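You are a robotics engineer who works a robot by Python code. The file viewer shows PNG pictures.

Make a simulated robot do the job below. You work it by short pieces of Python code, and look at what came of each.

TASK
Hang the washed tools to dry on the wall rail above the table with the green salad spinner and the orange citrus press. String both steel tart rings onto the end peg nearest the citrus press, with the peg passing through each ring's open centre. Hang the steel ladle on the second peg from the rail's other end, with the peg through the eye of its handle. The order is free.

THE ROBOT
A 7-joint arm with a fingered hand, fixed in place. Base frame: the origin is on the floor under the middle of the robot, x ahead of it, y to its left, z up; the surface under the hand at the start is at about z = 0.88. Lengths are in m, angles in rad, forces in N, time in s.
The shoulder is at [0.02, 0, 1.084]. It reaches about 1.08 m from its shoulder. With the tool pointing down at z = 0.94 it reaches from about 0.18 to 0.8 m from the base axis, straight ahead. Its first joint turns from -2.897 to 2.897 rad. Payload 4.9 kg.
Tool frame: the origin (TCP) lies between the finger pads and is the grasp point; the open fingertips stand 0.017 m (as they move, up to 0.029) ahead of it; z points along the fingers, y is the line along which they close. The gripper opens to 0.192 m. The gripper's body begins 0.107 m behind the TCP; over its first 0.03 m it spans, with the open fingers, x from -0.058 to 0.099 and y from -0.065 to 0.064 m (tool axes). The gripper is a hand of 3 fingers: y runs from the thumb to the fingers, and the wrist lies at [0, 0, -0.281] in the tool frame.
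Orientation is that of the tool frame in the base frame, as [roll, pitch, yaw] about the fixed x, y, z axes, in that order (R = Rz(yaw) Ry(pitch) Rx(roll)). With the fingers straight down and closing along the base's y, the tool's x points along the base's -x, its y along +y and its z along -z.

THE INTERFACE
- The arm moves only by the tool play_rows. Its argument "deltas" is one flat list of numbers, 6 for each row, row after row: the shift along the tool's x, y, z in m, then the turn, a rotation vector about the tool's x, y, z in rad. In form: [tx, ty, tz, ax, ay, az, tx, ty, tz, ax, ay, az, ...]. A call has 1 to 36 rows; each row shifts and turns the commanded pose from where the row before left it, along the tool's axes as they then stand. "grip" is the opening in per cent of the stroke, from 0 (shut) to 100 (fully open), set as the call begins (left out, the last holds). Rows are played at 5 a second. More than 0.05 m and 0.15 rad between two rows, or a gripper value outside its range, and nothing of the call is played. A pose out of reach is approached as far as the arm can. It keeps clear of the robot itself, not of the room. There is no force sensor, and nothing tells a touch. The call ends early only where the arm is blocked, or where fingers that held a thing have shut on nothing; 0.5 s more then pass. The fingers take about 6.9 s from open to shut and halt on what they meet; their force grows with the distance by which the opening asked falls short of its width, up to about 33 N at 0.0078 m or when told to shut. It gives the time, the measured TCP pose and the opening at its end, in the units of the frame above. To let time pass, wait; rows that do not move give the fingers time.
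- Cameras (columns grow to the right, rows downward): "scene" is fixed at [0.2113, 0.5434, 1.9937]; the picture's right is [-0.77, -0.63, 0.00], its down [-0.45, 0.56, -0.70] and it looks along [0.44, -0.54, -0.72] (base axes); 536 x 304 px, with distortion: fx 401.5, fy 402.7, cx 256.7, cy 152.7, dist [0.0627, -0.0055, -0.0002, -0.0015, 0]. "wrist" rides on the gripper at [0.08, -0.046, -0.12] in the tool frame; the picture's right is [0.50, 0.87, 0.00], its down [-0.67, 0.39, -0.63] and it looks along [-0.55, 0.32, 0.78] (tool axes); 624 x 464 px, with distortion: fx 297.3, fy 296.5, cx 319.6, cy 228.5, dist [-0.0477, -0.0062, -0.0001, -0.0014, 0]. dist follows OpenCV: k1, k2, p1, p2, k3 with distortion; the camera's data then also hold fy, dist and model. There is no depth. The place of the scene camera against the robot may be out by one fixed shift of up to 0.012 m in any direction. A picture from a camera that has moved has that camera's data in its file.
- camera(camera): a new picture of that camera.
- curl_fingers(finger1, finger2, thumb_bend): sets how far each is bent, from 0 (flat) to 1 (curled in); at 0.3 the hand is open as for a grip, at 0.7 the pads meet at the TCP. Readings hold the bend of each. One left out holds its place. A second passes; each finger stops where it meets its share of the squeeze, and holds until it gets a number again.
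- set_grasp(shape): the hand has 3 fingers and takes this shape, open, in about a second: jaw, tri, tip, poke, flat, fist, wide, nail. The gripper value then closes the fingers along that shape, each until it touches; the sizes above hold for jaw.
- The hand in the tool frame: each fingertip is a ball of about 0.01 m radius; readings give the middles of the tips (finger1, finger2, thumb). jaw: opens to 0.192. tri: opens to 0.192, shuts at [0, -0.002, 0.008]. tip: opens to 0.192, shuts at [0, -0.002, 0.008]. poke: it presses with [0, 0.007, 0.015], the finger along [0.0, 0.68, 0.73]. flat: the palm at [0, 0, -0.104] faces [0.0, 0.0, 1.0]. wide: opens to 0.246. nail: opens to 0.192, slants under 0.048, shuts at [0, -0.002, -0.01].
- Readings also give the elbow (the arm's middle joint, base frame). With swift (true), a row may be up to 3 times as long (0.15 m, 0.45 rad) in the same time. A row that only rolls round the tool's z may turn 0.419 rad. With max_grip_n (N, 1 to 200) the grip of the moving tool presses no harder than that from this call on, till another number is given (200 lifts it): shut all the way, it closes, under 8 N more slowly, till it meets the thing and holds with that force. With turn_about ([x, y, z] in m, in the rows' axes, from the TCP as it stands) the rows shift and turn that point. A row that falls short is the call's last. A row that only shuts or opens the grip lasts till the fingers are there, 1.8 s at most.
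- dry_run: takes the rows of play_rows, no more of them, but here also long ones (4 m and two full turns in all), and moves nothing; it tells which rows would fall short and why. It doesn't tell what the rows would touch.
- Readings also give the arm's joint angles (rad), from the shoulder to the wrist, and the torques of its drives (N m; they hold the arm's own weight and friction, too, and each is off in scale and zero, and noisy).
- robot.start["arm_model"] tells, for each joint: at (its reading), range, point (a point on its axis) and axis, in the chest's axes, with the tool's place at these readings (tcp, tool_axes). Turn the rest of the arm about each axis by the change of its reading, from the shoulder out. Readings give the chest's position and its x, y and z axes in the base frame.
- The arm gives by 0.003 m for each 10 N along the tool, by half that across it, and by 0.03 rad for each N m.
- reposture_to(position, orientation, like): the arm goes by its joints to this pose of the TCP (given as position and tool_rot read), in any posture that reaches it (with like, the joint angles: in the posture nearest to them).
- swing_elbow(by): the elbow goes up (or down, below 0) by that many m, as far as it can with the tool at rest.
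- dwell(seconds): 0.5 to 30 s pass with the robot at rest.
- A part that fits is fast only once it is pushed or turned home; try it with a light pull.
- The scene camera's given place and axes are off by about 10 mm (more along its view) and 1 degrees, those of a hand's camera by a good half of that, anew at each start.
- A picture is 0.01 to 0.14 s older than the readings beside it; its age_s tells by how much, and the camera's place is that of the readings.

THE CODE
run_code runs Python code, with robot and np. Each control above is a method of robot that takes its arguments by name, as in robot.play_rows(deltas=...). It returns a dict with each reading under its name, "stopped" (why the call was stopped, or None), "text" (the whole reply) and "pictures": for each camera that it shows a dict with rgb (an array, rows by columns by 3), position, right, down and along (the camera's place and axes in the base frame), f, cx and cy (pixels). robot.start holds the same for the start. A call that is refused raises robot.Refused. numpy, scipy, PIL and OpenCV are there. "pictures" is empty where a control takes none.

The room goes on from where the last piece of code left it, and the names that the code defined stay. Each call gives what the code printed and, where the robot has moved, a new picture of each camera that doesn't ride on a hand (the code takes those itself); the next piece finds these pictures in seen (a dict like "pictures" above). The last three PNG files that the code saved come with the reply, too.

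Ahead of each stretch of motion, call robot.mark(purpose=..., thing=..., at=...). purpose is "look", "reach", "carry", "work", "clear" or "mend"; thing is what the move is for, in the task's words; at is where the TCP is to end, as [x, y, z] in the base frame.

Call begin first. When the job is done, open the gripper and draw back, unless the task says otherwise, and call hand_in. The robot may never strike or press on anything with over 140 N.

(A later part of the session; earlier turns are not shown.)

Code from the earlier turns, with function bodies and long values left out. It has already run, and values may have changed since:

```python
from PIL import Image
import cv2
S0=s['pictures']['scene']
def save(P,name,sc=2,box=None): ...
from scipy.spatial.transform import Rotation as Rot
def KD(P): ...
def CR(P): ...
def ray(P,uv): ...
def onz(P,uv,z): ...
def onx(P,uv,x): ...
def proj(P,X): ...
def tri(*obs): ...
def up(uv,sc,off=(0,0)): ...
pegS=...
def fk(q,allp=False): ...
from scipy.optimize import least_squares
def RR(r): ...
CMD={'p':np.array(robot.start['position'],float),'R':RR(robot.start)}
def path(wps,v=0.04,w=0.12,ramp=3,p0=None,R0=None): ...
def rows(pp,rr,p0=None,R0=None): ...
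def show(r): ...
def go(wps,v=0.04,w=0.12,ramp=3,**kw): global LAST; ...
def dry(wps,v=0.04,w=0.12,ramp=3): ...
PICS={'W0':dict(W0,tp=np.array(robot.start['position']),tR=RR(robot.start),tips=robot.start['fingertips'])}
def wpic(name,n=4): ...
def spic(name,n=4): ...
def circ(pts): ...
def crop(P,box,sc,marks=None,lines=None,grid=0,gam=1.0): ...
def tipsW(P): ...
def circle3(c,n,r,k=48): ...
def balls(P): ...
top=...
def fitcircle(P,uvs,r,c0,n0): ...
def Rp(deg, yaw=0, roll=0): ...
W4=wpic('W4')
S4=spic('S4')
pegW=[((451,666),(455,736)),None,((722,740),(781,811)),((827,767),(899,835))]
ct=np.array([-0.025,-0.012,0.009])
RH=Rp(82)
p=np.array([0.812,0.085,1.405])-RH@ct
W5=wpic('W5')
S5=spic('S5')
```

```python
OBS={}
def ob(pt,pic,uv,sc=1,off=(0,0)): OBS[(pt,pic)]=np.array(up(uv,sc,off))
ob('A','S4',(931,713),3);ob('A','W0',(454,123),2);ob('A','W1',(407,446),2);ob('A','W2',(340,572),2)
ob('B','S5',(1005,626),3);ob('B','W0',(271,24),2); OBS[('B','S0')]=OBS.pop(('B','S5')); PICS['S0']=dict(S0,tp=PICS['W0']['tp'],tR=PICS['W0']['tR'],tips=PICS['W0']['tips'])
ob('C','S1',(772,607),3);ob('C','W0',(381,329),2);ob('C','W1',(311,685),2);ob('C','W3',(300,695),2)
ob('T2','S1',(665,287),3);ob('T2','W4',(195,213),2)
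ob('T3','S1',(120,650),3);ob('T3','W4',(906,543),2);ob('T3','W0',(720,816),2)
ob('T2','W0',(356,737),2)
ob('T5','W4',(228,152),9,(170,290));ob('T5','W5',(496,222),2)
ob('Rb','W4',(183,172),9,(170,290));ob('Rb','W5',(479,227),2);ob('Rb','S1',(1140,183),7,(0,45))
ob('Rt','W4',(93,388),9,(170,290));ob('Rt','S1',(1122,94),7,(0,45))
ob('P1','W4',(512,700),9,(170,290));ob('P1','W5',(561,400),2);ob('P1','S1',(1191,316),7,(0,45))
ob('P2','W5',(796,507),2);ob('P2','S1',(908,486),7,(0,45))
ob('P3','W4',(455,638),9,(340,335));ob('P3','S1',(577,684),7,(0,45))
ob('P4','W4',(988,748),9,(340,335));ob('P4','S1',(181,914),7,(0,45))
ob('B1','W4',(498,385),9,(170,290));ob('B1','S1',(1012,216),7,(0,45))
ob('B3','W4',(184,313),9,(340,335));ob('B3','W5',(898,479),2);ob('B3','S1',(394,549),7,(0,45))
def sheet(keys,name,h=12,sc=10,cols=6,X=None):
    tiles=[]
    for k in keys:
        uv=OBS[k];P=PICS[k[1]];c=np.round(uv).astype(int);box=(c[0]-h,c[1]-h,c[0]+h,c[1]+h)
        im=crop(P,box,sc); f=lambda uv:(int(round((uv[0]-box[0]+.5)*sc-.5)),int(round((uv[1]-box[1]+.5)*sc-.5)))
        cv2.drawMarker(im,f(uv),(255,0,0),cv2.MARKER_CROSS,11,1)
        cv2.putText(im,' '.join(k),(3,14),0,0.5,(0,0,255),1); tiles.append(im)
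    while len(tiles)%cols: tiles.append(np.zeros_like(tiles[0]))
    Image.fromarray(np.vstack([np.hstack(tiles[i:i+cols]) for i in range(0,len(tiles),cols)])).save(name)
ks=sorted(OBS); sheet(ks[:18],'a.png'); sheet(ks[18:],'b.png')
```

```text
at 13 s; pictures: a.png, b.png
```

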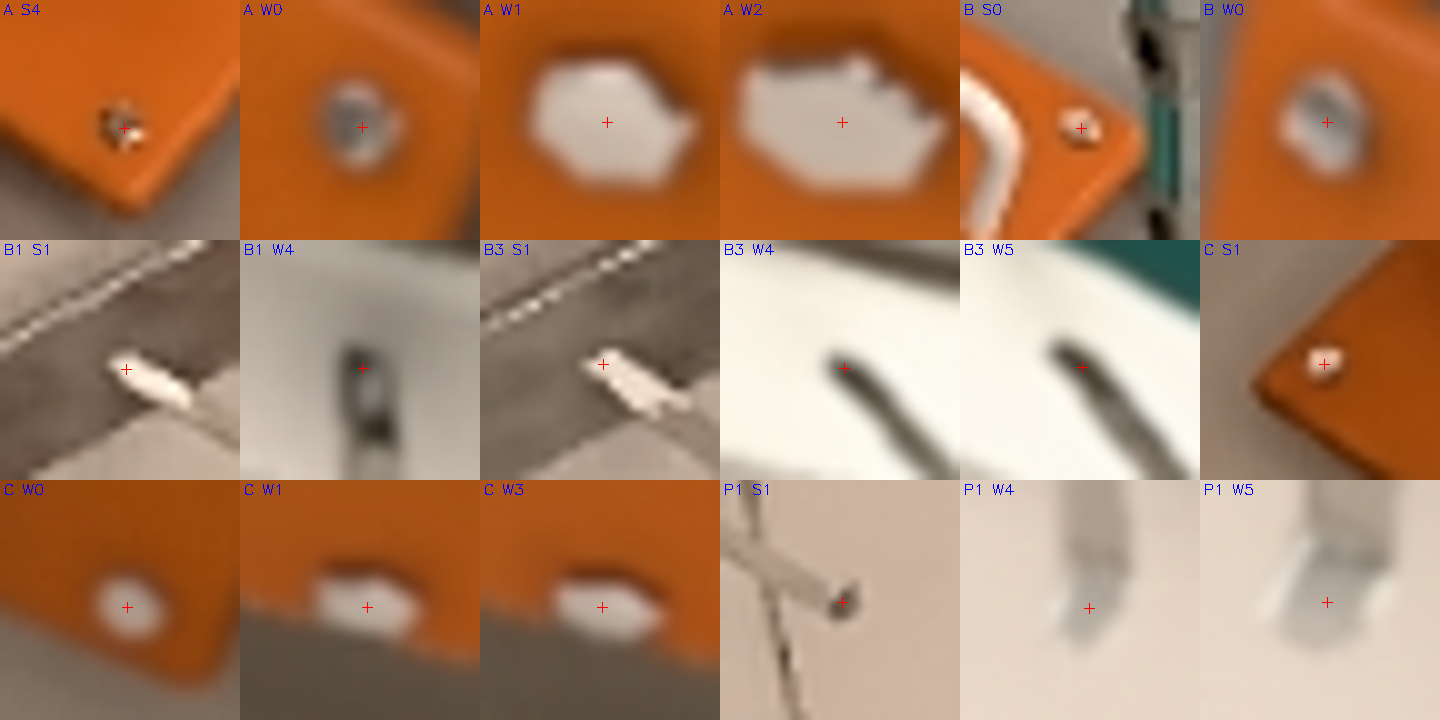

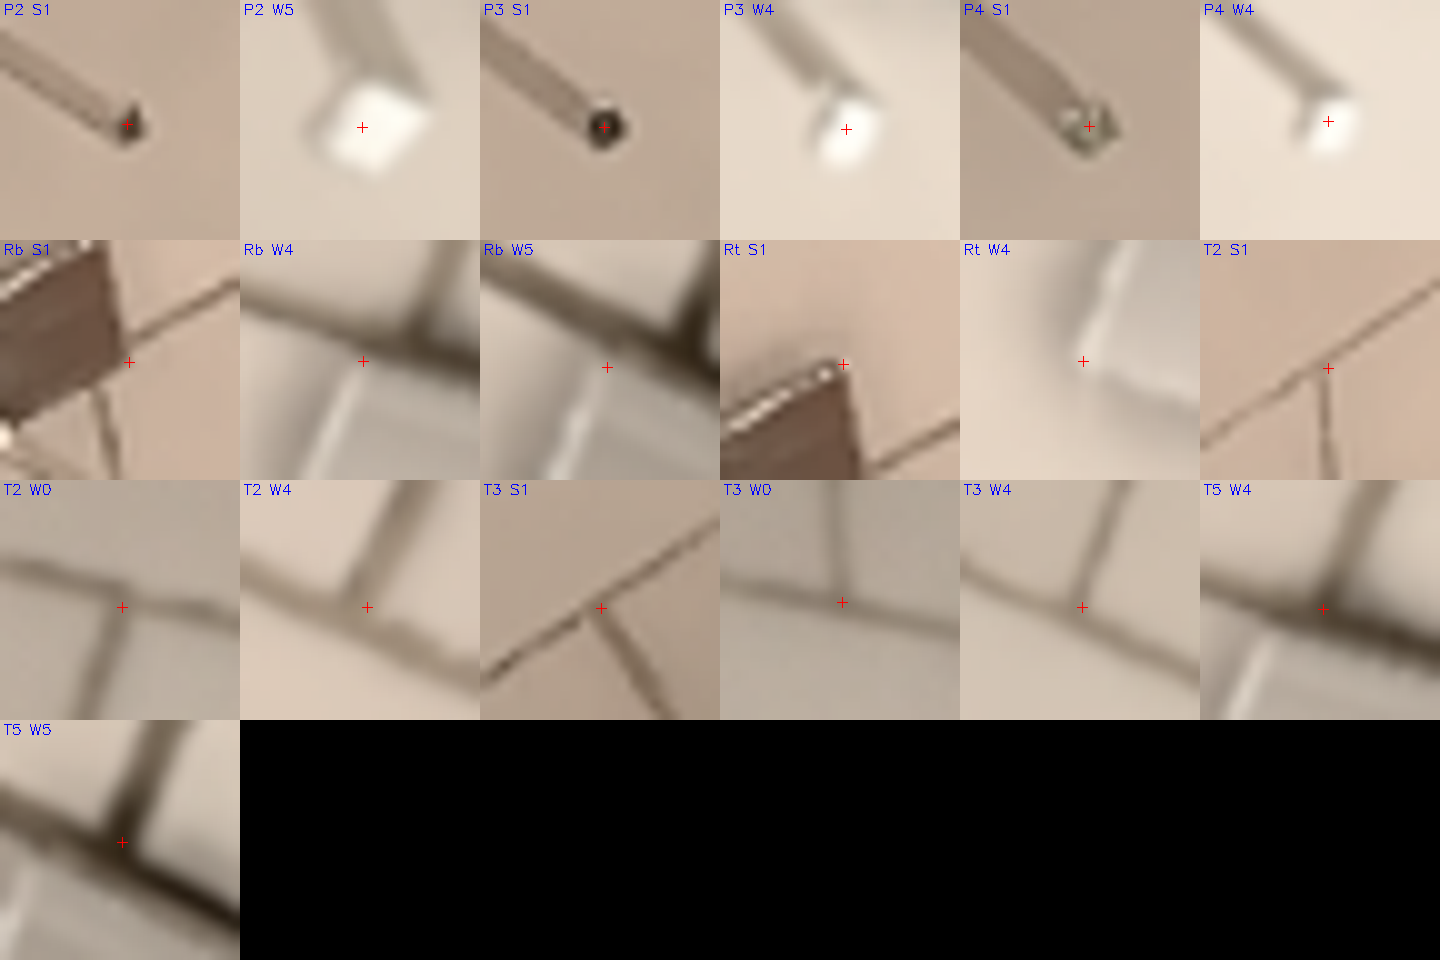

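```python
OBS[('T1','W0')]=OBS.pop(('T2','W0'))+[0,-0.8]; ob('T1','S1',(1197,586),7,(0,45))
OBS[('T2','W4')]+=[-2.2,1.0]; OBS[('T2','S1')]+=[-0.6,-0.2]; OBS[('T3','W4')]+=[-0.8,1.2]; OBS[('T3','W0')]+=[-0.3,0.5]; OBS[('T3','S1')]+=[-0.3,0]
OBS[('Rb','W5')]+=[-0.5,-1.2];OBS[('B3','W5')]+=[0,-1.2];OBS[('A','W0')]+=[-0.3,0];OBS[('C','W0')]+=[0.3,0];OBS[('A','S4')]+=[-0.3,0]
KNOWN=[]
def kn(pic,i,uv,sc,off=(0,0),sig=1.0): KNOWN.append((pic,tipsW(PICS[pic])[i],np.array(up(uv,sc,off)),sig))
kn('S1',1,(248,425),10,(280,210));kn('S1',0,(615,685),10,(280,210));kn('S2',1,(280,578),10,(280,210));kn('S2',0,(515,672),10,(280,210))
kn('S5',0,(572,393),3);kn('S4',0,(731,556),3);kn('S0',0,(1041,683),3);kn('S0',1,(826,545),3)
kn('W1',2,(195,222),3,(120,70),2);kn('W1',0,(1007,228),3,(120,70),2);kn('W1',1,(601,678),3,(120,70),1.5)
CAL=np.zeros(12)
def cor(name,x=None):
    x=CAL if x is None else x; P=dict(PICS[name]); R=CR(P); U,_,Vt=np.linalg.svd(R); R=U@Vt
    y=x[:6] if name[0]=='S' else x[6:12]
    P['position']=P['position']+R@y[:3]; R=R@Rot.from_rotvec(y[3:]).as_matrix()
    P['right'],P['down'],P['along']=R.T; return P
PT={}
def ba(verbose=True):
    global CAL
    names=sorted({k[0] for k in OBS}); names=[n for n in names if sum(k[0]==n for k in OBS)>1]
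    X0=[tri(*[(cor(k[1]),OBS[k]) for k in OBS if k[0]==n])[0] for n in names]
    ks=[k for k in OBS if k[0] in names]
    def res(x):
        C={n:cor(n,x) for n in {k[1] for k in ks}|{k[0] for k in KNOWN}}; X=dict(zip(names,x[12:].reshape(-1,3)))
        o=[(proj(C[k[1]],X[k[0]])[0]-OBS[k])/(0.5 if k[1][0]=='S' else 1.0) for k in ks]
        o+=[(proj(C[p],Xk)[0]-uv)/sg for p,Xk,uv,sg in KNOWN]
        return np.r_[np.concatenate(o),x[:3]/0.012,x[3:6]/0.015,x[6:9]/0.005,x[9:12]/0.008]
    s=least_squares(res,np.r_[CAL,np.concatenate(X0)],loss='soft_l1',x_scale=0.01); CAL=s.x[:12]
    sd=np.sqrt(np.diag(np.linalg.inv(s.jac.T@s.jac)))
    print('cal',CAL,'\nsd',sd[:12],'rms',np.sqrt(np.mean(s.fun**2)))
    for i,n in enumerate(names):
        PT[n]=s.x[12+3*i:15+3*i]
        if verbose: print(n,PT[n],sd[12+3*i:15+3*i],[(k[1],np.round(s.fun[2*j:2*j+2],1).tolist()) for j,k in enumerate(ks) if k[0]==n])
    print(np.round(s.fun[2*len(ks):-12],1))
ba()
top5=[(395,460),(405,500),(447,547),(500,573),(555,582),(605,577),(685,528),(702,475),(684,420),(638,380),(590,362),(540,354),(490,359)]
c,n,e=fitcircle(cor('W5'),[up(a,2) for a in top5],0.0405,[0.8,0.085,1.405],RH[:,2]); print(c,n,e, W5['tR'].T@(c-W5['tp']))
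print(fitcircle(cor('W1'),[up(a,2) for a in top],0.0405,[0.44,-0.04,0.9],[0,0,1]))
```

```text
cal [-0.0153  0.004  -0.0193  0.0123 -0.0055 -0.0085 -0.0015  0.0007  0.0019 -0.0078 -0.0008  0.0008] 
sd [0.0051 0.0037 0.0053 0.0035 0.0048 0.0025 0.0008 0.0011 0.0011 0.0033 0.003  0.0024] rms 0.4906418143377816
A [ 0.5398 -0.0956  0.9006] [0.0021 0.0008 0.002 ] [('S4', [-0.1, -0.0]), ('W0', [0.2, -0.4]), ('W1', [-0.0, 0.8]), ('W2', [-0.1, -0.4])]
B [ 0.5412 -0.2476  0.8973] [0.0037 0.0061 0.0107] [('W0', [0.1, -0.3]), ('S0', [-0.3, -0.2])]
B1 [0.9758 0.0891 1.4196] [0.0031 0.0016 0.002 ] [('W4', [0.2, -0.1]), ('S1', [0.1, -0.2])]
B3 [0.9768 0.3283 1.4196] [0.0027 0.0023 0.0017] [('W4', [0.3, 0.6]), ('W5', [-0.4, -0.5]), ('S1', [-0.0, 0.2])]
C [ 0.7602 -0.0966  0.8998] [0.0029 0.0014 0.002 ] [('S1', [-0.1, -0.1]), ('W0', [0.1, -0.2]), ('W1', [-0.8, 0.3]), ('W3', [0.8, -0.2])]
P1 [0.8783 0.0906 1.4234] [0.0025 0.001  0.0016] [('W4', [0.5, 1.4]), ('W5', [0.1, -0.9]), ('S1', [0.3, -0.4])]
P2 [0.8782 0.2095 1.4238] [0.0022 0.0017 0.0015] [('W5', [0.4, -0.0]), ('S1', [0.1, -0.5])]
P3 [0.8796 0.3282 1.4219] [0.0023 0.0021 0.0018] [('W4', [0.1, -0.0]), ('S1', [0.0, -0.1])]
P4 [0.8802 0.4473 1.4222] [0.0024 0.0027 0.0019] [('W4', [-0.5, 0.1]), ('S1', [-0.0, 0.3])]
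Rb [0.978  0.031  1.4033] [0.0033 0.0012 0.0016] [('W4', [-0.0, 0.5]), ('W5', [0.3, -0.4]), ('S1', [0.2, -0.3])]
Rt [0.9795 0.0308 1.4397] [0.0032 0.0016 0.0021] [('W4', [-0.3, 0.1]), ('S1', [-0.2, 0.3])]
T1 [0.9881 0.0355 1.1986] [0.0046 0.0021 0.0031] [('W0', [-0.2, 0.1]), ('S1', [-0.0, 0.2])]
T2 [ 0.9844 -0.1789  1.1998] [0.0047 0.0027 0.0019] [('S1', [-0.0, 0.0]), ('W4', [-0.0, 0.0])]
T3 [0.9876 0.4484 1.1976] [0.0034 0.0029 0.0022] [('S1', [0.1, 0.2]), ('W4', [-0.1, -0.2]), ('W0', [0.1, 0.4])]
T5 [0.9976 0.037  1.4035] [0.0167 0.0013 0.0045] [('W4', [0.2, -0.2]), ('W5', [-0.2, 0.1])]
[ 1.   0.3  0.3 -0.3  0.3  0.2  0.1  0.5 -0.3 -0.7 -0.5 -0.2 -0.7  0.1 -0.3  1.8  0.   0.9 -0.6  0.5 -0.4 -1.7]
[0.7983 0.0852 1.41  ] [ 0.9917 -0.0224 -0.1269] [ 0.03  0.02 -0.11  0.01  0.06  0.03 -0.07 -0.12  0.24  0.11 -0.31 -0.02  0.12] [-0.0279 -0.0122 -0.0027]
(array([ 0.4468, -0.0387,  0.9065]), array([0.0091, 0.0223, 0.9997]), array([-0.32,  0.23, -0.25,  0.14,  0.13, -0.27,  0.03,  0.36, -0.2 , -0.37,  0.24,  0.25]))
at 13 s; pictures: none, as the robot has not moved
```

```python
p=CMD['p'].copy(); pe=p+[0.136,0.0045,-0.021]
robot.mark(purpose='carry',thing='first steel tart ring',at=list(map(float,pe)))
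r=go([(p+[0.09,0.004,-0.003],RH),(pe,RH)],v=0.022,ramp=3)
W6=wpic('W6'); S6=spic('S6'); save(W6,'w.png',2); Image.fromarray(crop(cor('S6'),(100,40,240,140),9)).save('s.png')
```

```text
9 rows
t 14.9 pos [0.9347, 0.1005, 1.361] rot [3.141, 1.434, 3.14] open 0.0802 stopped None
 q [-0.161, 0.281, 0.562, 0.857, -1.531, 0.159, -0.017] tq [0.18, -26.84, -25.21, -17.99, -0.59, -0.16, -0.18]
 tips [[0.0257, 0.0156, 0.0032], [-0.0474, 0.031, 0.008], [0.0001, -0.0518, 0.0081]] bend [0.63, 0.51, 0.52]
 err [-0.0009 -0.001   0.0005] [ 0.0001 -0.0028 -0.001 ]
at 15 s; pictures: scene, w.png, s.png
```

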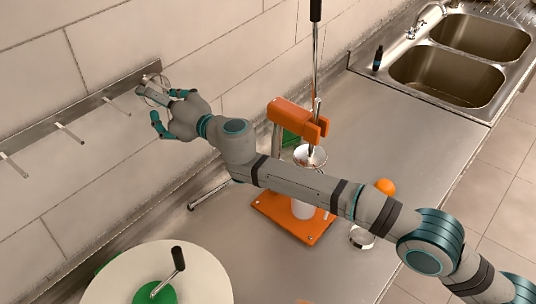

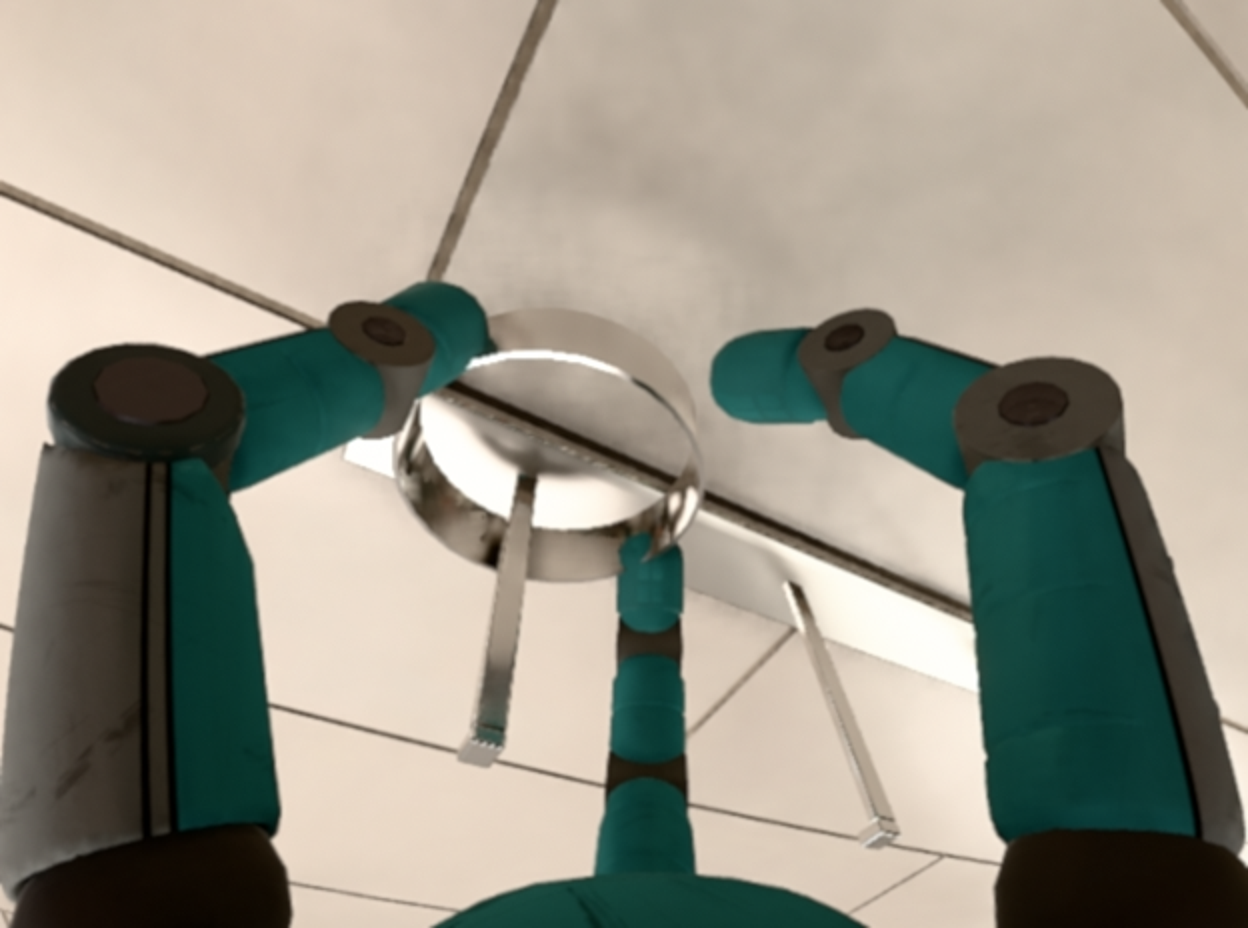

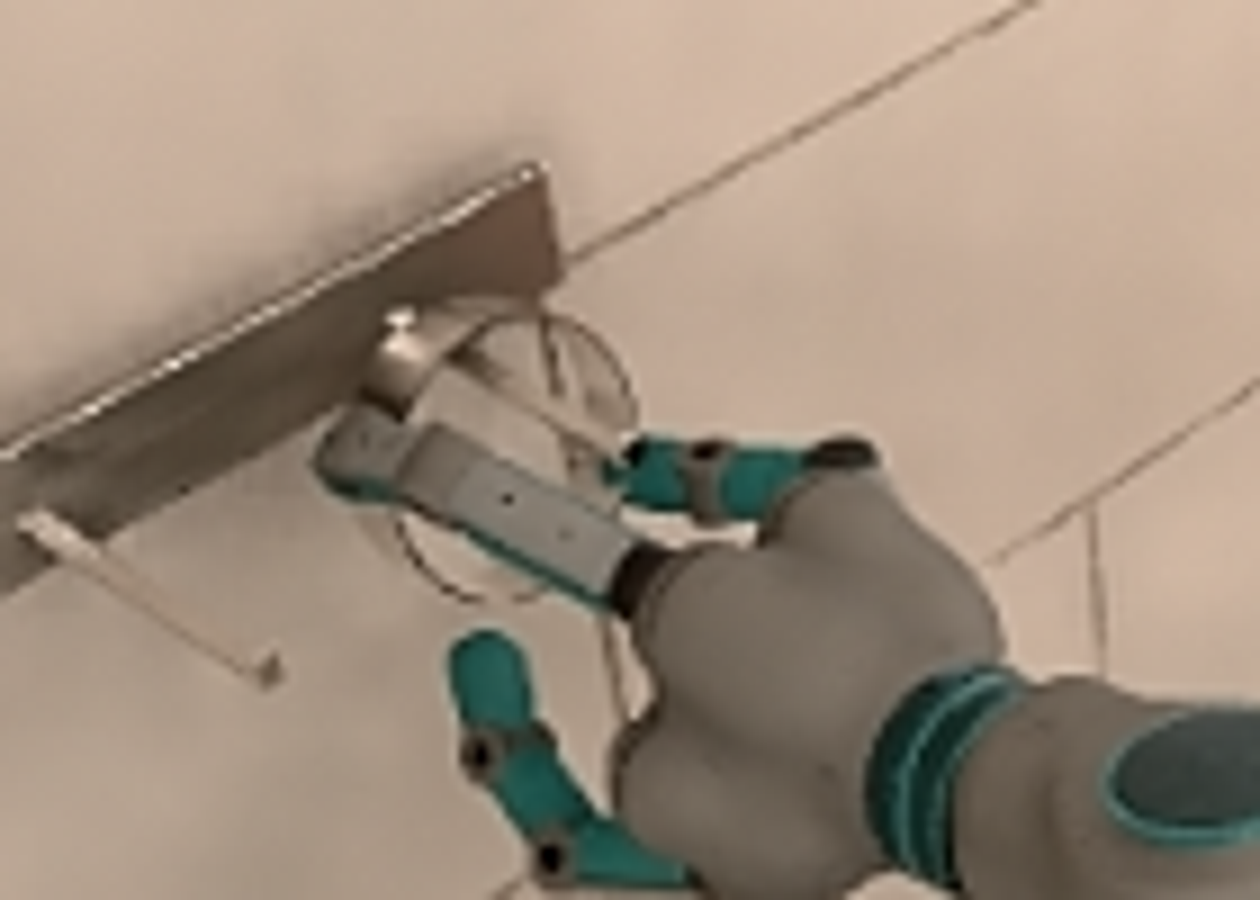

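```python
ob('P1','W6',(481,750),2);ob('P2','W6',(879,835),2);ob('B1','W6',(526,480),2);ob('B2','W6',(793,587),2);ob('B2','S1',(726,374),7,(0,45));ob('Rt','W6',(343,457),2)
ob('T6','W6',(942,857),2);ob('T6','W5',(893,692),2)
kn('S6',0,(489,672),9,(100,40))
ba()
a=crop(W6,(215,345,275,395),12); b=crop(W6,(410,390,470,440),12); Image.fromarray(np.hstack([a,b])).save('a.png')
```

```text
cal [-0.0169  0.0048 -0.0262  0.0142 -0.0045 -0.0079 -0.0009  0.0009  0.0016 -0.007  -0.0041  0.0004] 
sd [0.0051 0.0036 0.0035 0.0033 0.0047 0.0021 0.0007 0.001  0.0011 0.0028 0.0024 0.0023] rms 0.5681818026250746
A [ 0.5395 -0.0959  0.9011] [0.0019 0.0008 0.002 ] [('S4', [-0.0, -0.0]), ('W0', [0.9, -0.2]), ('W1', [0.1, 0.8]), ('W2', [-0.3, -0.4])]
B [ 0.5413 -0.2498  0.8965] [0.0036 0.0061 0.0107] [('W0', [0.1, -0.3]), ('S0', [-0.3, -0.2])]
B1 [0.9802 0.0886 1.4206] [0.0019 0.0009 0.0014] [('W4', [0.2, -0.8]), ('S1', [-0.1, -0.1]), ('W6', [-0.1, 0.3])]
B2 [0.9803 0.2093 1.4204] [0.0017 0.0014 0.0014] [('W6', [0.4, -0.0]), ('S1', [0.2, -0.6])]
B3 [0.9803 0.33   1.421 ] [0.0021 0.0016 0.0015] [('W4', [0.5, 0.7]), ('W5', [-0.7, -0.6]), ('S1', [-0.0, 0.4])]
C [ 0.761  -0.0977  0.9   ] [0.0027 0.0013 0.0019] [('S1', [0.1, -0.1]), ('W0', [0.4, 0.2]), ('W1', [-1.0, 0.2]), ('W3', [0.6, -0.3])]
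P1 [0.8818 0.09   1.4248] [0.0013 0.0009 0.0014] [('W4', [0.0, 0.6]), ('W5', [-0.8, -1.8]), ('S1', [0.2, -0.6]), ('W6', [0.7, 0.2])]
P2 [0.8824 0.2105 1.4243] [0.0013 0.0015 0.0014] [('W5', [-0.1, -1.9]), ('S1', [-0.5, -0.3]), ('W6', [0.1, 0.6])]
P3 [0.8825 0.3299 1.4232] [0.0019 0.0015 0.0015] [('W4', [0.1, -0.0]), ('S1', [0.0, -0.0])]
P4 [0.8833 0.4498 1.4233] [0.002  0.0018 0.0017] [('W4', [-0.4, 0.1]), ('S1', [-0.0, 0.2])]
Rb [0.9818 0.0301 1.4046] [0.0024 0.0011 0.0013] [('W4', [-0.0, 0.1]), ('W5', [0.2, -0.1]), ('S1', [0.2, -0.2])]
Rt [0.9829 0.0296 1.4417] [0.0019 0.0009 0.0015] [('W4', [-0.7, 0.0]), ('S1', [0.2, 0.0]), ('W6', [0.4, 0.0])]
T1 [0.9924 0.0342 1.1978] [0.0039 0.0021 0.003 ] [('W0', [-0.4, 0.2]), ('S1', [-0.0, 0.4])]
T2 [ 0.9888 -0.1823  1.1995] [0.0038 0.0024 0.0019] [('S1', [-0.0, 0.0]), ('W4', [-0.0, 0.0])]
T3 [0.992  0.4503 1.1967] [0.0028 0.0021 0.0022] [('S1', [0.1, 0.2]), ('W4', [-0.2, -0.5]), ('W0', [0.3, 1.0])]
T5 [0.9978 0.0362 1.4037] [0.0172 0.0013 0.0047] [('W4', [0.4, -0.3]), ('W5', [-0.3, 0.2])]
T6 [0.9934 0.517  1.6142] [0.0044 0.008  0.0055] [('W6', [0.2, -0.1]), ('W5', [-0.3, 0.1])]
[ 1.   0.3  0.1 -0.5  0.2  0.2 -0.1  0.3  0.4 -0.  -0.2  0.1 -1.  -0.1 -0.1  2.1  0.2  1.  -0.8  0.5 -0.3 -1.8 -0.1  0.2]
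at 15 s; pictures: a.png
```

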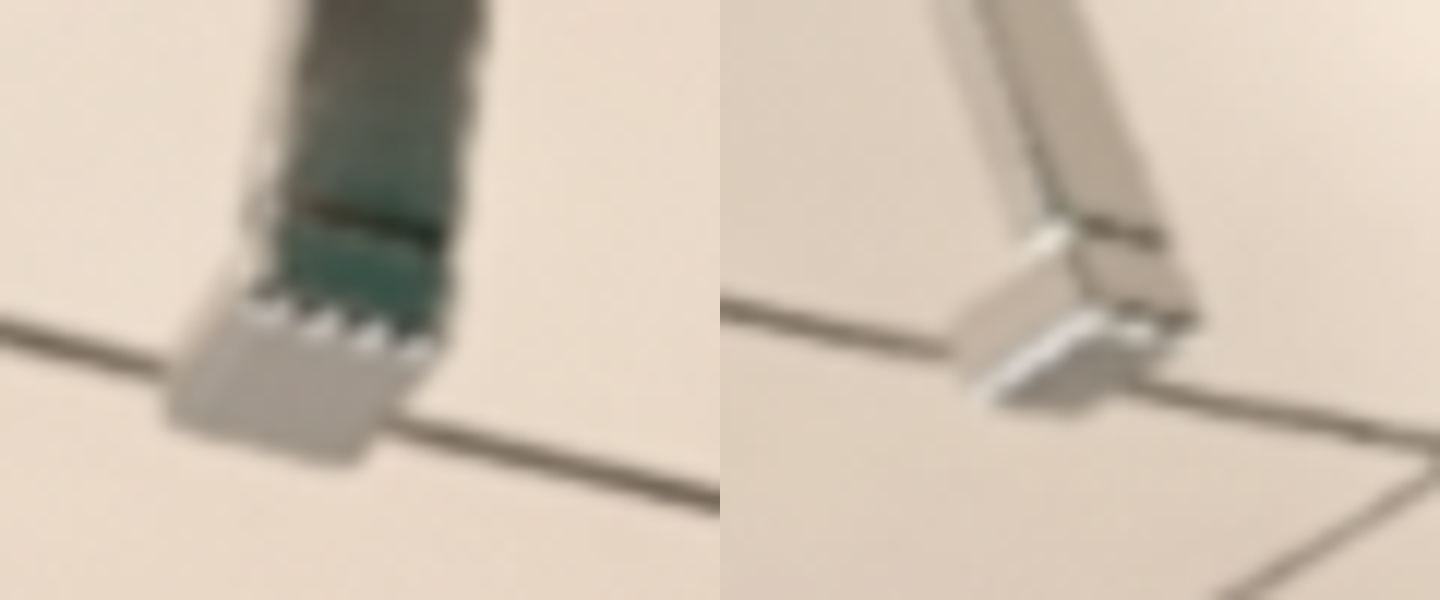

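```python
C6=cor('W6')
for nm,uv in {'bl':(245,300),'br':(440,352),'tl':(165,415),'tr':(355,465)}.items(): print(nm,onx(C6,up(uv,12,(215,345)),0.8812))
Sc=cor('S5')
print('ring2',onz(Sc,up((1087,709),3),0.894),'ring1',onz(Sc,up((970,806),3),0.894))
print(circ(np.array([onz(cor('W1'),up(a,2),0.906) for a in [(3,25),(45,72),(95,100),(150,113),(200,102),(235,70),(252,30),(255,5)]])))
print('handle',tri((Sc,up((978,655),3)),(cor('W0'),up((354,73),2))),tri((Sc,up((982,625),3)),(cor('W0'),up((327,80),2))))
print('strainer',tri((Sc,up((922,533),3)),(cor('W0'),up((240,222),2))))
p=CMD['p'].copy()
robot.mark(purpose='clear',thing='first steel tart ring',at=[0.82,float(p[1]),float(p[2])])
r=robot.play_rows(deltas=[0]*6,grip=66); LAST=r; show(r)
r=go([([0.82,p[1],p[2]],RH)],v=0.03,ramp=2)
W7=wpic('W7'); S7=spic('S7'); save(W7,'w.png',2); Image.fromarray(crop(cor('S7'),(100,40,240,140),9)).save('s.png')
```

```text
bl [0.8812 0.0859 1.4208]
br [0.8812 0.0934 1.421 ]
tl [0.8812 0.0858 1.4291]
tr [0.8812 0.0934 1.4294]
ring2 [ 0.415  -0.2133  0.894 ] ring1 [ 0.449  -0.0356  0.894 ]
(array([ 0.4158, -0.2129]), np.float64(0.04070725270987992))
handle (array([ 0.5325, -0.1697,  0.9348]), [0.0014, 0.0014]) (array([ 0.5328, -0.1696,  0.9853]), [0.0007, 0.0007])
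strainer (array([ 0.6239, -0.1797,  1.0549]), [0.0013, 0.0013])
t 16.1 pos [0.9346, 0.1006, 1.3611] rot [3.139, 1.436, 3.138] open 0.1281 stopped None
 q [-0.161, 0.279, 0.565, 0.857, -1.532, 0.159, -0.017] tq [-0.17, -26.19, -25.19, -17.95, -0.48, -0.13, -0.18]
 tips [[0.0615, 0.0362, 0.0081], [-0.0635, 0.0369, 0.0083], [-0.0005, -0.0734, 0.0077]] bend [0.44, 0.43, 0.44]
 err [-0.001  -0.0009  0.0006] [ 0.0003 -0.0048 -0.001 ]
5 rows
t 17.8 pos [0.8186, 0.1015, 1.3622] rot [3.14, 1.437, 3.14] open 0.1289 stopped None
 q [-0.162, -0.302, 1.025, 1.018, -1.789, 0.164, 0.243] tq [-0.28, -17.9, -24.56, -17.56, -0.16, 0.29, -0.24]
 tips [[0.0629, 0.0375, 0.0078], [-0.0635, 0.0369, 0.0083], [-0.0005, -0.0734, 0.0077]] bend [0.44, 0.43, 0.44]
 err [-0.0014 -0.      0.0017] [ 0.0002 -0.0058 -0.    ]
at 18 s; pictures: scene, w.png, s.png
```

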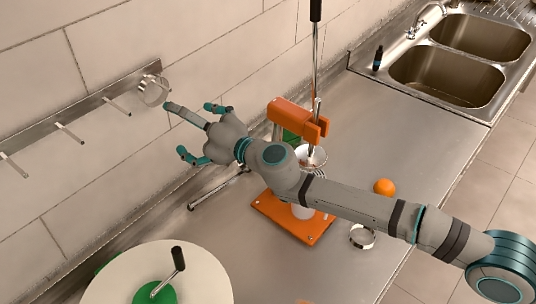

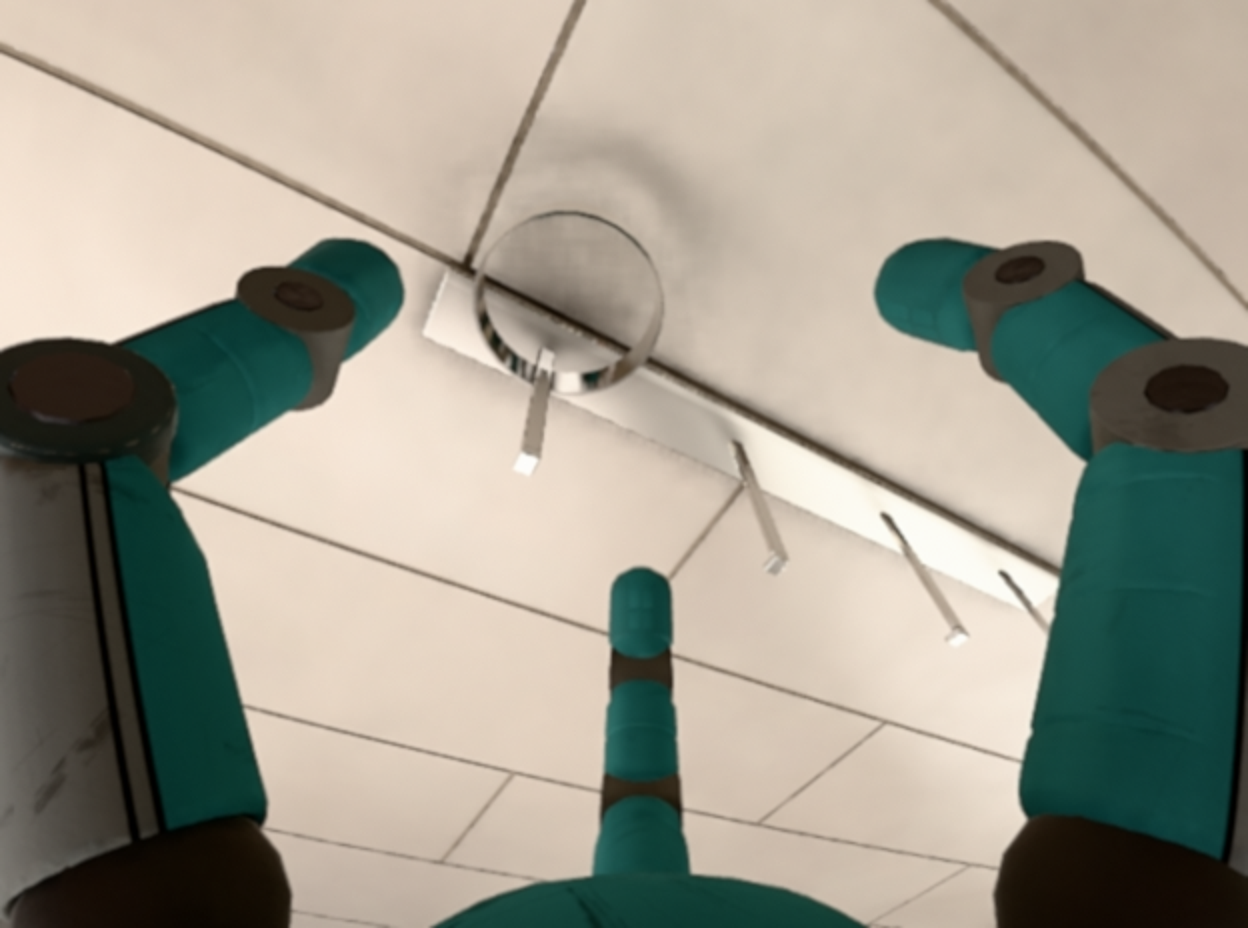

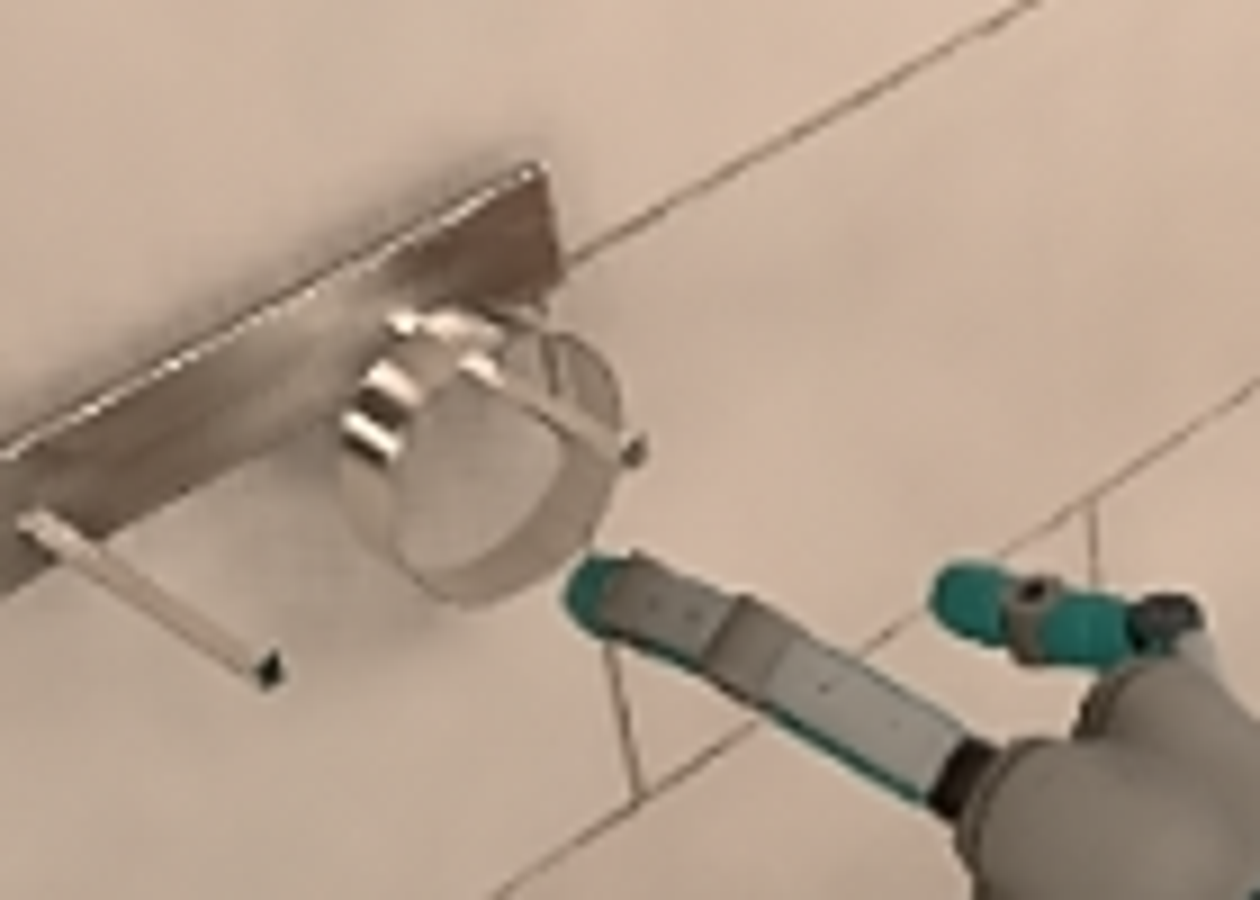

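```python
ob('P1','W7',(526,464),2);ob('P2','W7',(775,564),2);ob('P3','W7',(957,636),2);ob('B1','W7',(547,352),2);ob('B2','W7',(737,445),2);ob('B3','W7',(885,516),2);ob('Rt','W7',(424,333),2);ob('T6','W7',(885,723),2);ob('Rb','W7',(447,269),2)
ob('T7','W7',(512,774),2);ob('T7','W5',(528,744),2)
kn('S7',1,(604,598),9,(100,40));kn('S7',2,(967,600),9,(100,40))
ba(False); print({k:PT[k] for k in ('P1','P3','B1','B3','T2','T3','A','C')})
Sc=cor('S5')
print('oranges',onz(Sc,up((1113,613),3),0.915),onz(Sc,up((1153,565),3),0.915))
def toolcam(name):
    P=cor(name); R=P['tR']; Q=dict(P); Q['position']=R.T@(P['position']-P['tp'])
    for k in ('right','down','along'): Q[k]=R.T@P[k]
    return Q
for nm,uvs in {'W0':[(154,232),(92,388)],'W1':[(305,299),(75,385)],'W7':[(298,296),(72,385)],'W3':[(384,332),(151,391)]}.items():
    T=toolcam(nm); print(nm,[onx(T,up(a,2),0.011) for a in uvs],PICS[nm]['tips'][2],T['position'])
def ony(P,uv,y):
    o,d=ray(P,uv); return o+d*(y-o[1])/d[1]
print('press head',[ony(Sc,up(a,3),y) for a,y in [((803,312),-0.147),((950,400),-0.147),((950,435),-0.147),((955,298),-0.175),((945,65),-0.22),((820,580),-0.173)]])
print(fitcircle(cor('W7'),[up(a,2) for a in [(475,295),(490,245),(530,217),(570,211),(615,224),(650,260),(662,305),(650,352),(615,385),(575,394),(510,372),(485,340)]],0.0408,[0.94,0.09,1.385],[1,0,0]))
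```

```text
cal [-0.0169  0.0041 -0.0244  0.0132 -0.0043 -0.0079 -0.001   0.001   0.0016 -0.0067 -0.0032  0.0014] 
sd [0.005  0.0035 0.0031 0.0032 0.0046 0.0021 0.0007 0.001  0.0009 0.0026 0.0022 0.0021] rms 0.5910026324748565
[ 1.   0.2  0.1 -0.5  0.2  0.1 -0.1  0.3  0.2 -0.2 -0.2  0.  -0.9  0.  -0.1  2.1  0.1  1.  -0.9  0.4 -0.4 -1.8 -0.4  0.   0.7  0.9 -0.5  0.6]
{'P1': array([0.8815, 0.0897, 1.4243]), 'P3': array([0.8818, 0.3294, 1.423 ]), 'B1': array([0.9795, 0.0884, 1.4199]), 'B3': array([0.9796, 0.3294, 1.4207]), 'T2': array([ 0.9877, -0.1815,  1.1992]), 'T3': array([0.9909, 0.4497, 1.197 ]), 'A': array([ 0.5393, -0.0958,  0.9011]), 'C': array([ 0.7606, -0.0975,  0.8998])}
oranges [ 0.4513 -0.3296  0.915 ] [ 0.4496 -0.4228  0.915 ]
W0 [array([ 0.011 , -0.1028, -0.0197]), array([ 0.011 , -0.0879, -0.0577])] [0.0001, -0.1061, 0.0073] [ 0.0807 -0.0462 -0.1198]
W1 [array([ 0.011 , -0.0754, -0.0211]), array([ 0.011 , -0.0883, -0.059 ])] [-0.0002, -0.0713, 0.0083] [ 0.0792 -0.0458 -0.1193]
W7 [array([ 0.011 , -0.0786, -0.0217]), array([ 0.011 , -0.0905, -0.0597])] [-0.0005, -0.0734, 0.0077] [ 0.0794 -0.0477 -0.1198]
W3 [array([ 0.011 , -0.0614, -0.0213]), array([ 0.011 , -0.0813, -0.056 ])] [0.0001, -0.0518, 0.0081] [ 0.0792 -0.0457 -0.1197]
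press head [array([ 0.7653, -0.147 ,  1.297 ]), array([ 0.5968, -0.147 ,  1.283 ]), array([ 0.5917, -0.147 ,  1.2429]), array([ 0.6214, -0.175 ,  1.3677]), array([ 0.6846, -0.22  ,  1.5419]), array([ 0.7489, -0.173 ,  0.8865])]
(array([0.9425, 0.0838, 1.3815]), array([0.9979, 0.0637, 0.0099]), array([-0.28,  0.54, -0.25, -0.26,  0.23,  0.13, -0.19, -0.04,  0.19, -0.19,  0.23, -0.13]))
at 18 s; pictures: none, as the robot has not moved
```

```python
R2=Rp(0,-18)
wps=[([0.66,0.07,1.25],Rp(50)),([0.47,-0.02,1.11],Rp(14,-6)),([0.418,-0.17,1.02],Rp(1,-16)),([0.417,-0.212,0.965],R2)]
dry(wps)
robot.mark(purpose='reach',thing='second steel tart ring',at=[0.416,-0.213,0.903])
r=go(wps,v=0.04,w=0.1,grip=58)
W8=wpic('W8'); S8=spic('S8'); C=cor('W8')
Image.fromarray(crop(C,(0,0,624,464),2,None,[circle3([0.4155,-0.213,0.906],[0,0,1],0.0407),circle3([0.4155,-0.213,0.881],[0,0,1],0.0407)])).save('w.png'); save(S8,'s.png',3)
```

```text
20 every row is in reach
fingertips at the last pose, as now bent (base frame): [[0.368, -0.158, 0.958], [0.488, -0.197, 0.958], [0.394, -0.282, 0.958]]
21 rows
t 22.4 pos [0.4139, -0.2129, 0.9657] rot [3.139, -0.001, 2.833] open 0.1125 stopped None
 q [0.342, -0.072, 0.286, 1.904, 0.002, 1.026, -1.606] tq [-0.69, -14.58, -17.08, -14.16, -1.19, -0.13, -0.11]
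 tips [[0.0572, 0.0325, 0.0083], [-0.0576, 0.0322, 0.0077], [0.0004, -0.0657, 0.0084]] bend [0.47, 0.47, 0.47]
 err [-0.0031 -0.0009  0.0007] [0.0028 0.0002 0.0056]
at 22 s; pictures: scene, w.png, s.png
```

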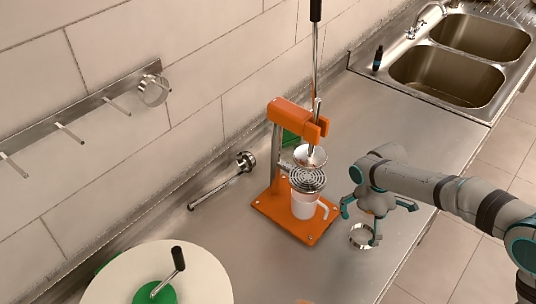

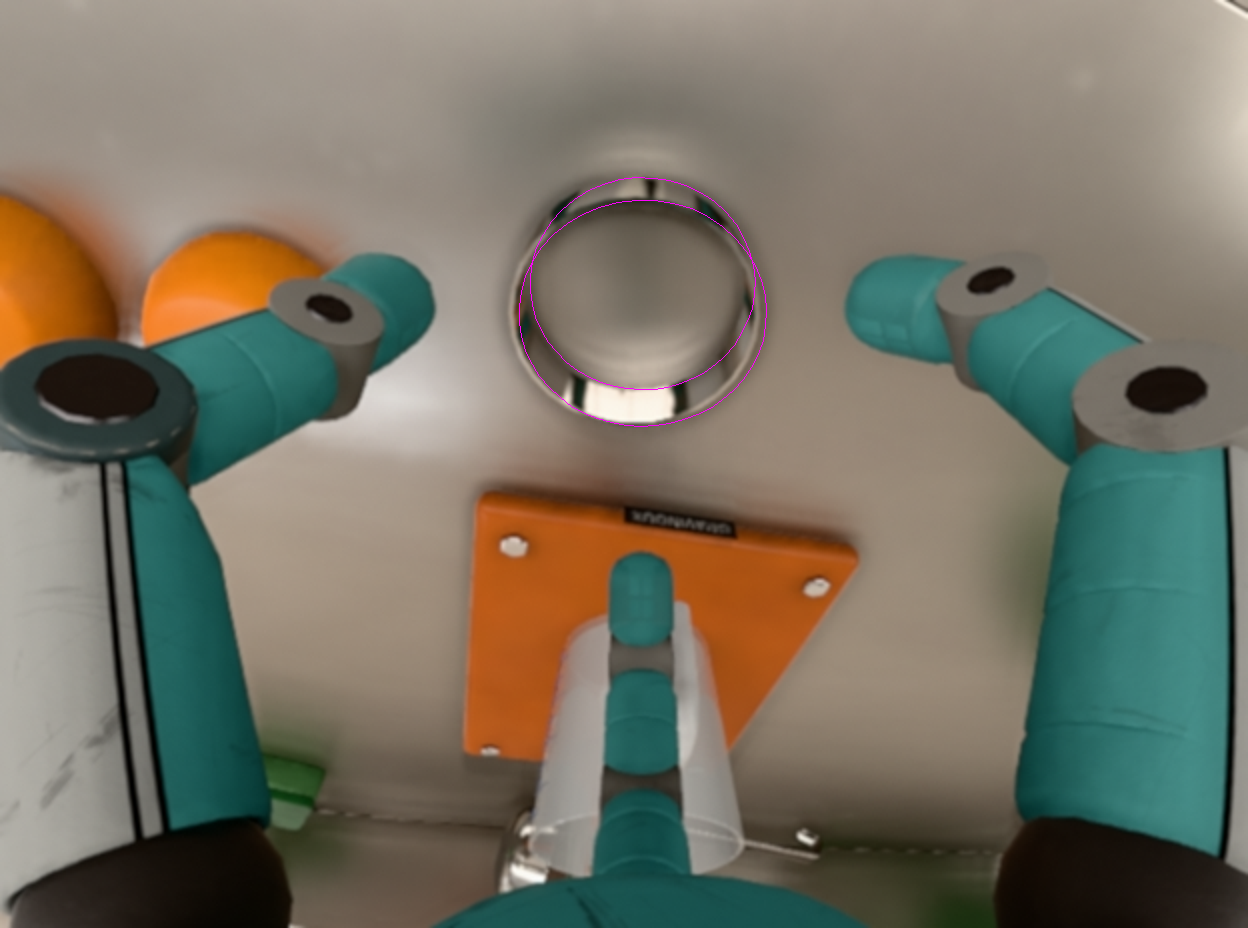

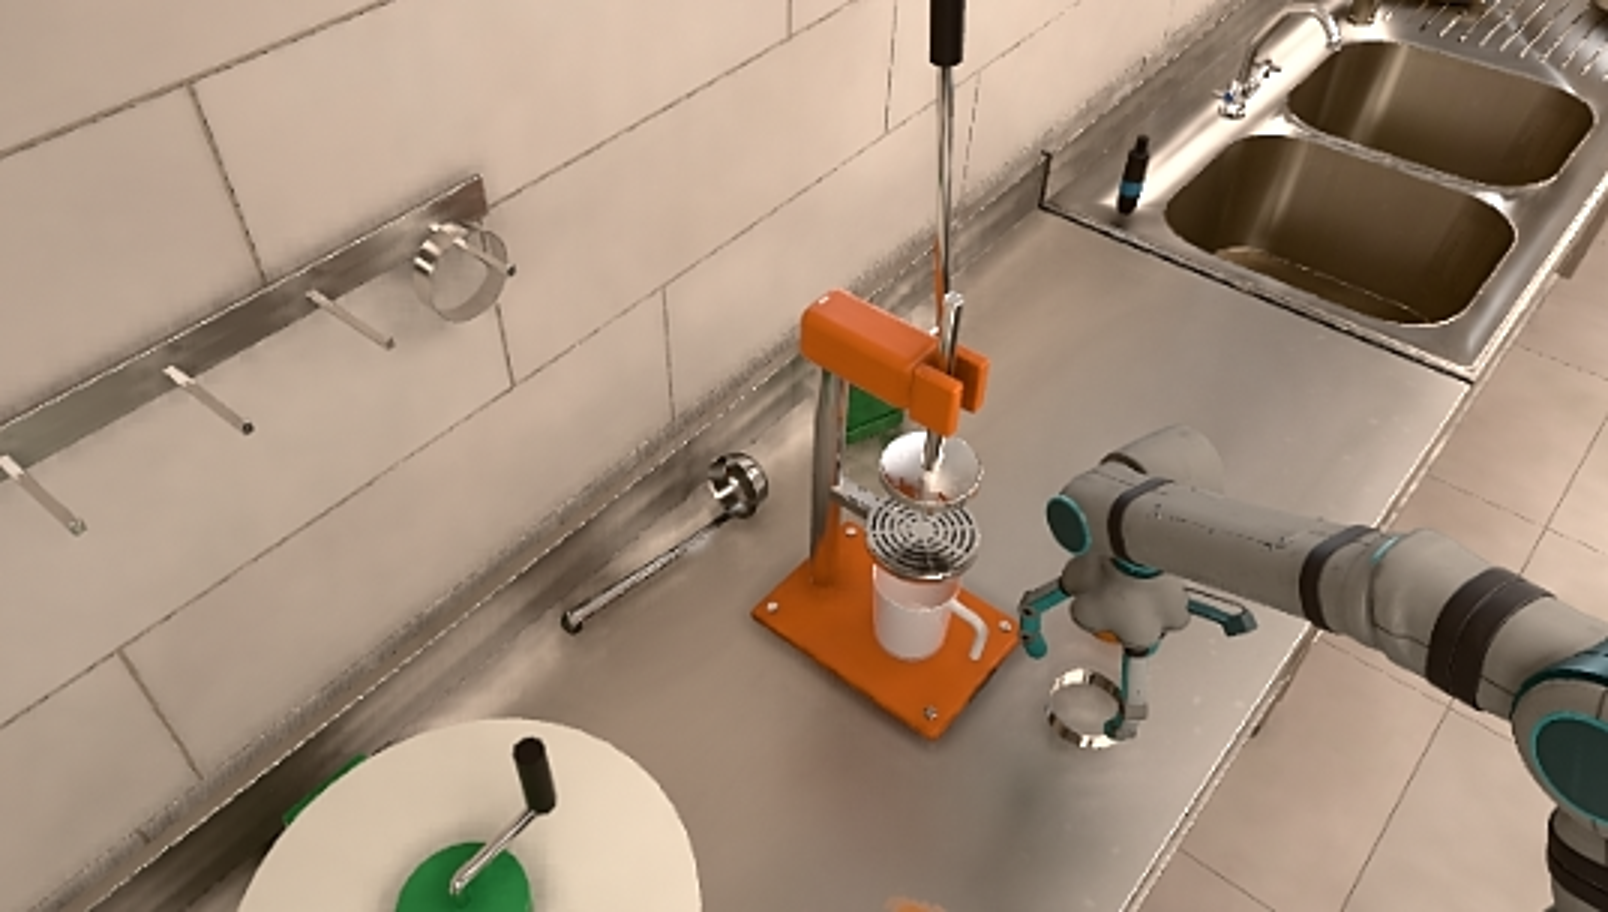

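```python
r=go([([0.417,-0.214,0.902],R2)],v=0.025,ramp=2,grip=54)
r=robot.play_rows(deltas=[0]*6,grip=39,max_grip_n=12); LAST=r; show(r)
W9=wpic('W9'); save(W9,'w.png',2)
```

```text
4 rows
t 23.7 pos [0.4159, -0.2142, 0.904] rot [3.139, -0.001, 2.833] open 0.1034 stopped None
 q [0.346, -0.01, 0.351, 1.92, 0.002, 0.883, -1.607] tq [-0.64, -15.4, -17.41, -13.58, -1.08, -0.17, -0.13]
 tips [[0.0534, 0.0315, 0.0082], [-0.0533, 0.031, 0.007], [0.0004, -0.0613, 0.0075]] bend [0.49, 0.48, 0.48]
 err [-0.0011 -0.0002  0.002 ] [0.0028 0.0002 0.0056]
t 24.7 pos [0.416, -0.2141, 0.904] rot [3.141, -0.001, 2.833] open 0.0797 stopped None
 q [0.346, -0.012, 0.351, 1.922, 0.002, 0.883, -1.607] tq [-0.14, -15.24, -17.93, -13.42, -1.08, -0.11, -0.14]
 tips [[0.0422, 0.0238, 0.0073], [-0.042, 0.0238, 0.0072], [0.0, -0.0491, 0.0071]] bend [0.54, 0.54, 0.53]
 err [-0.001  -0.0001  0.002 ] [0.0009 0.0008 0.0056]
at 25 s; pictures: scene, w.png
```

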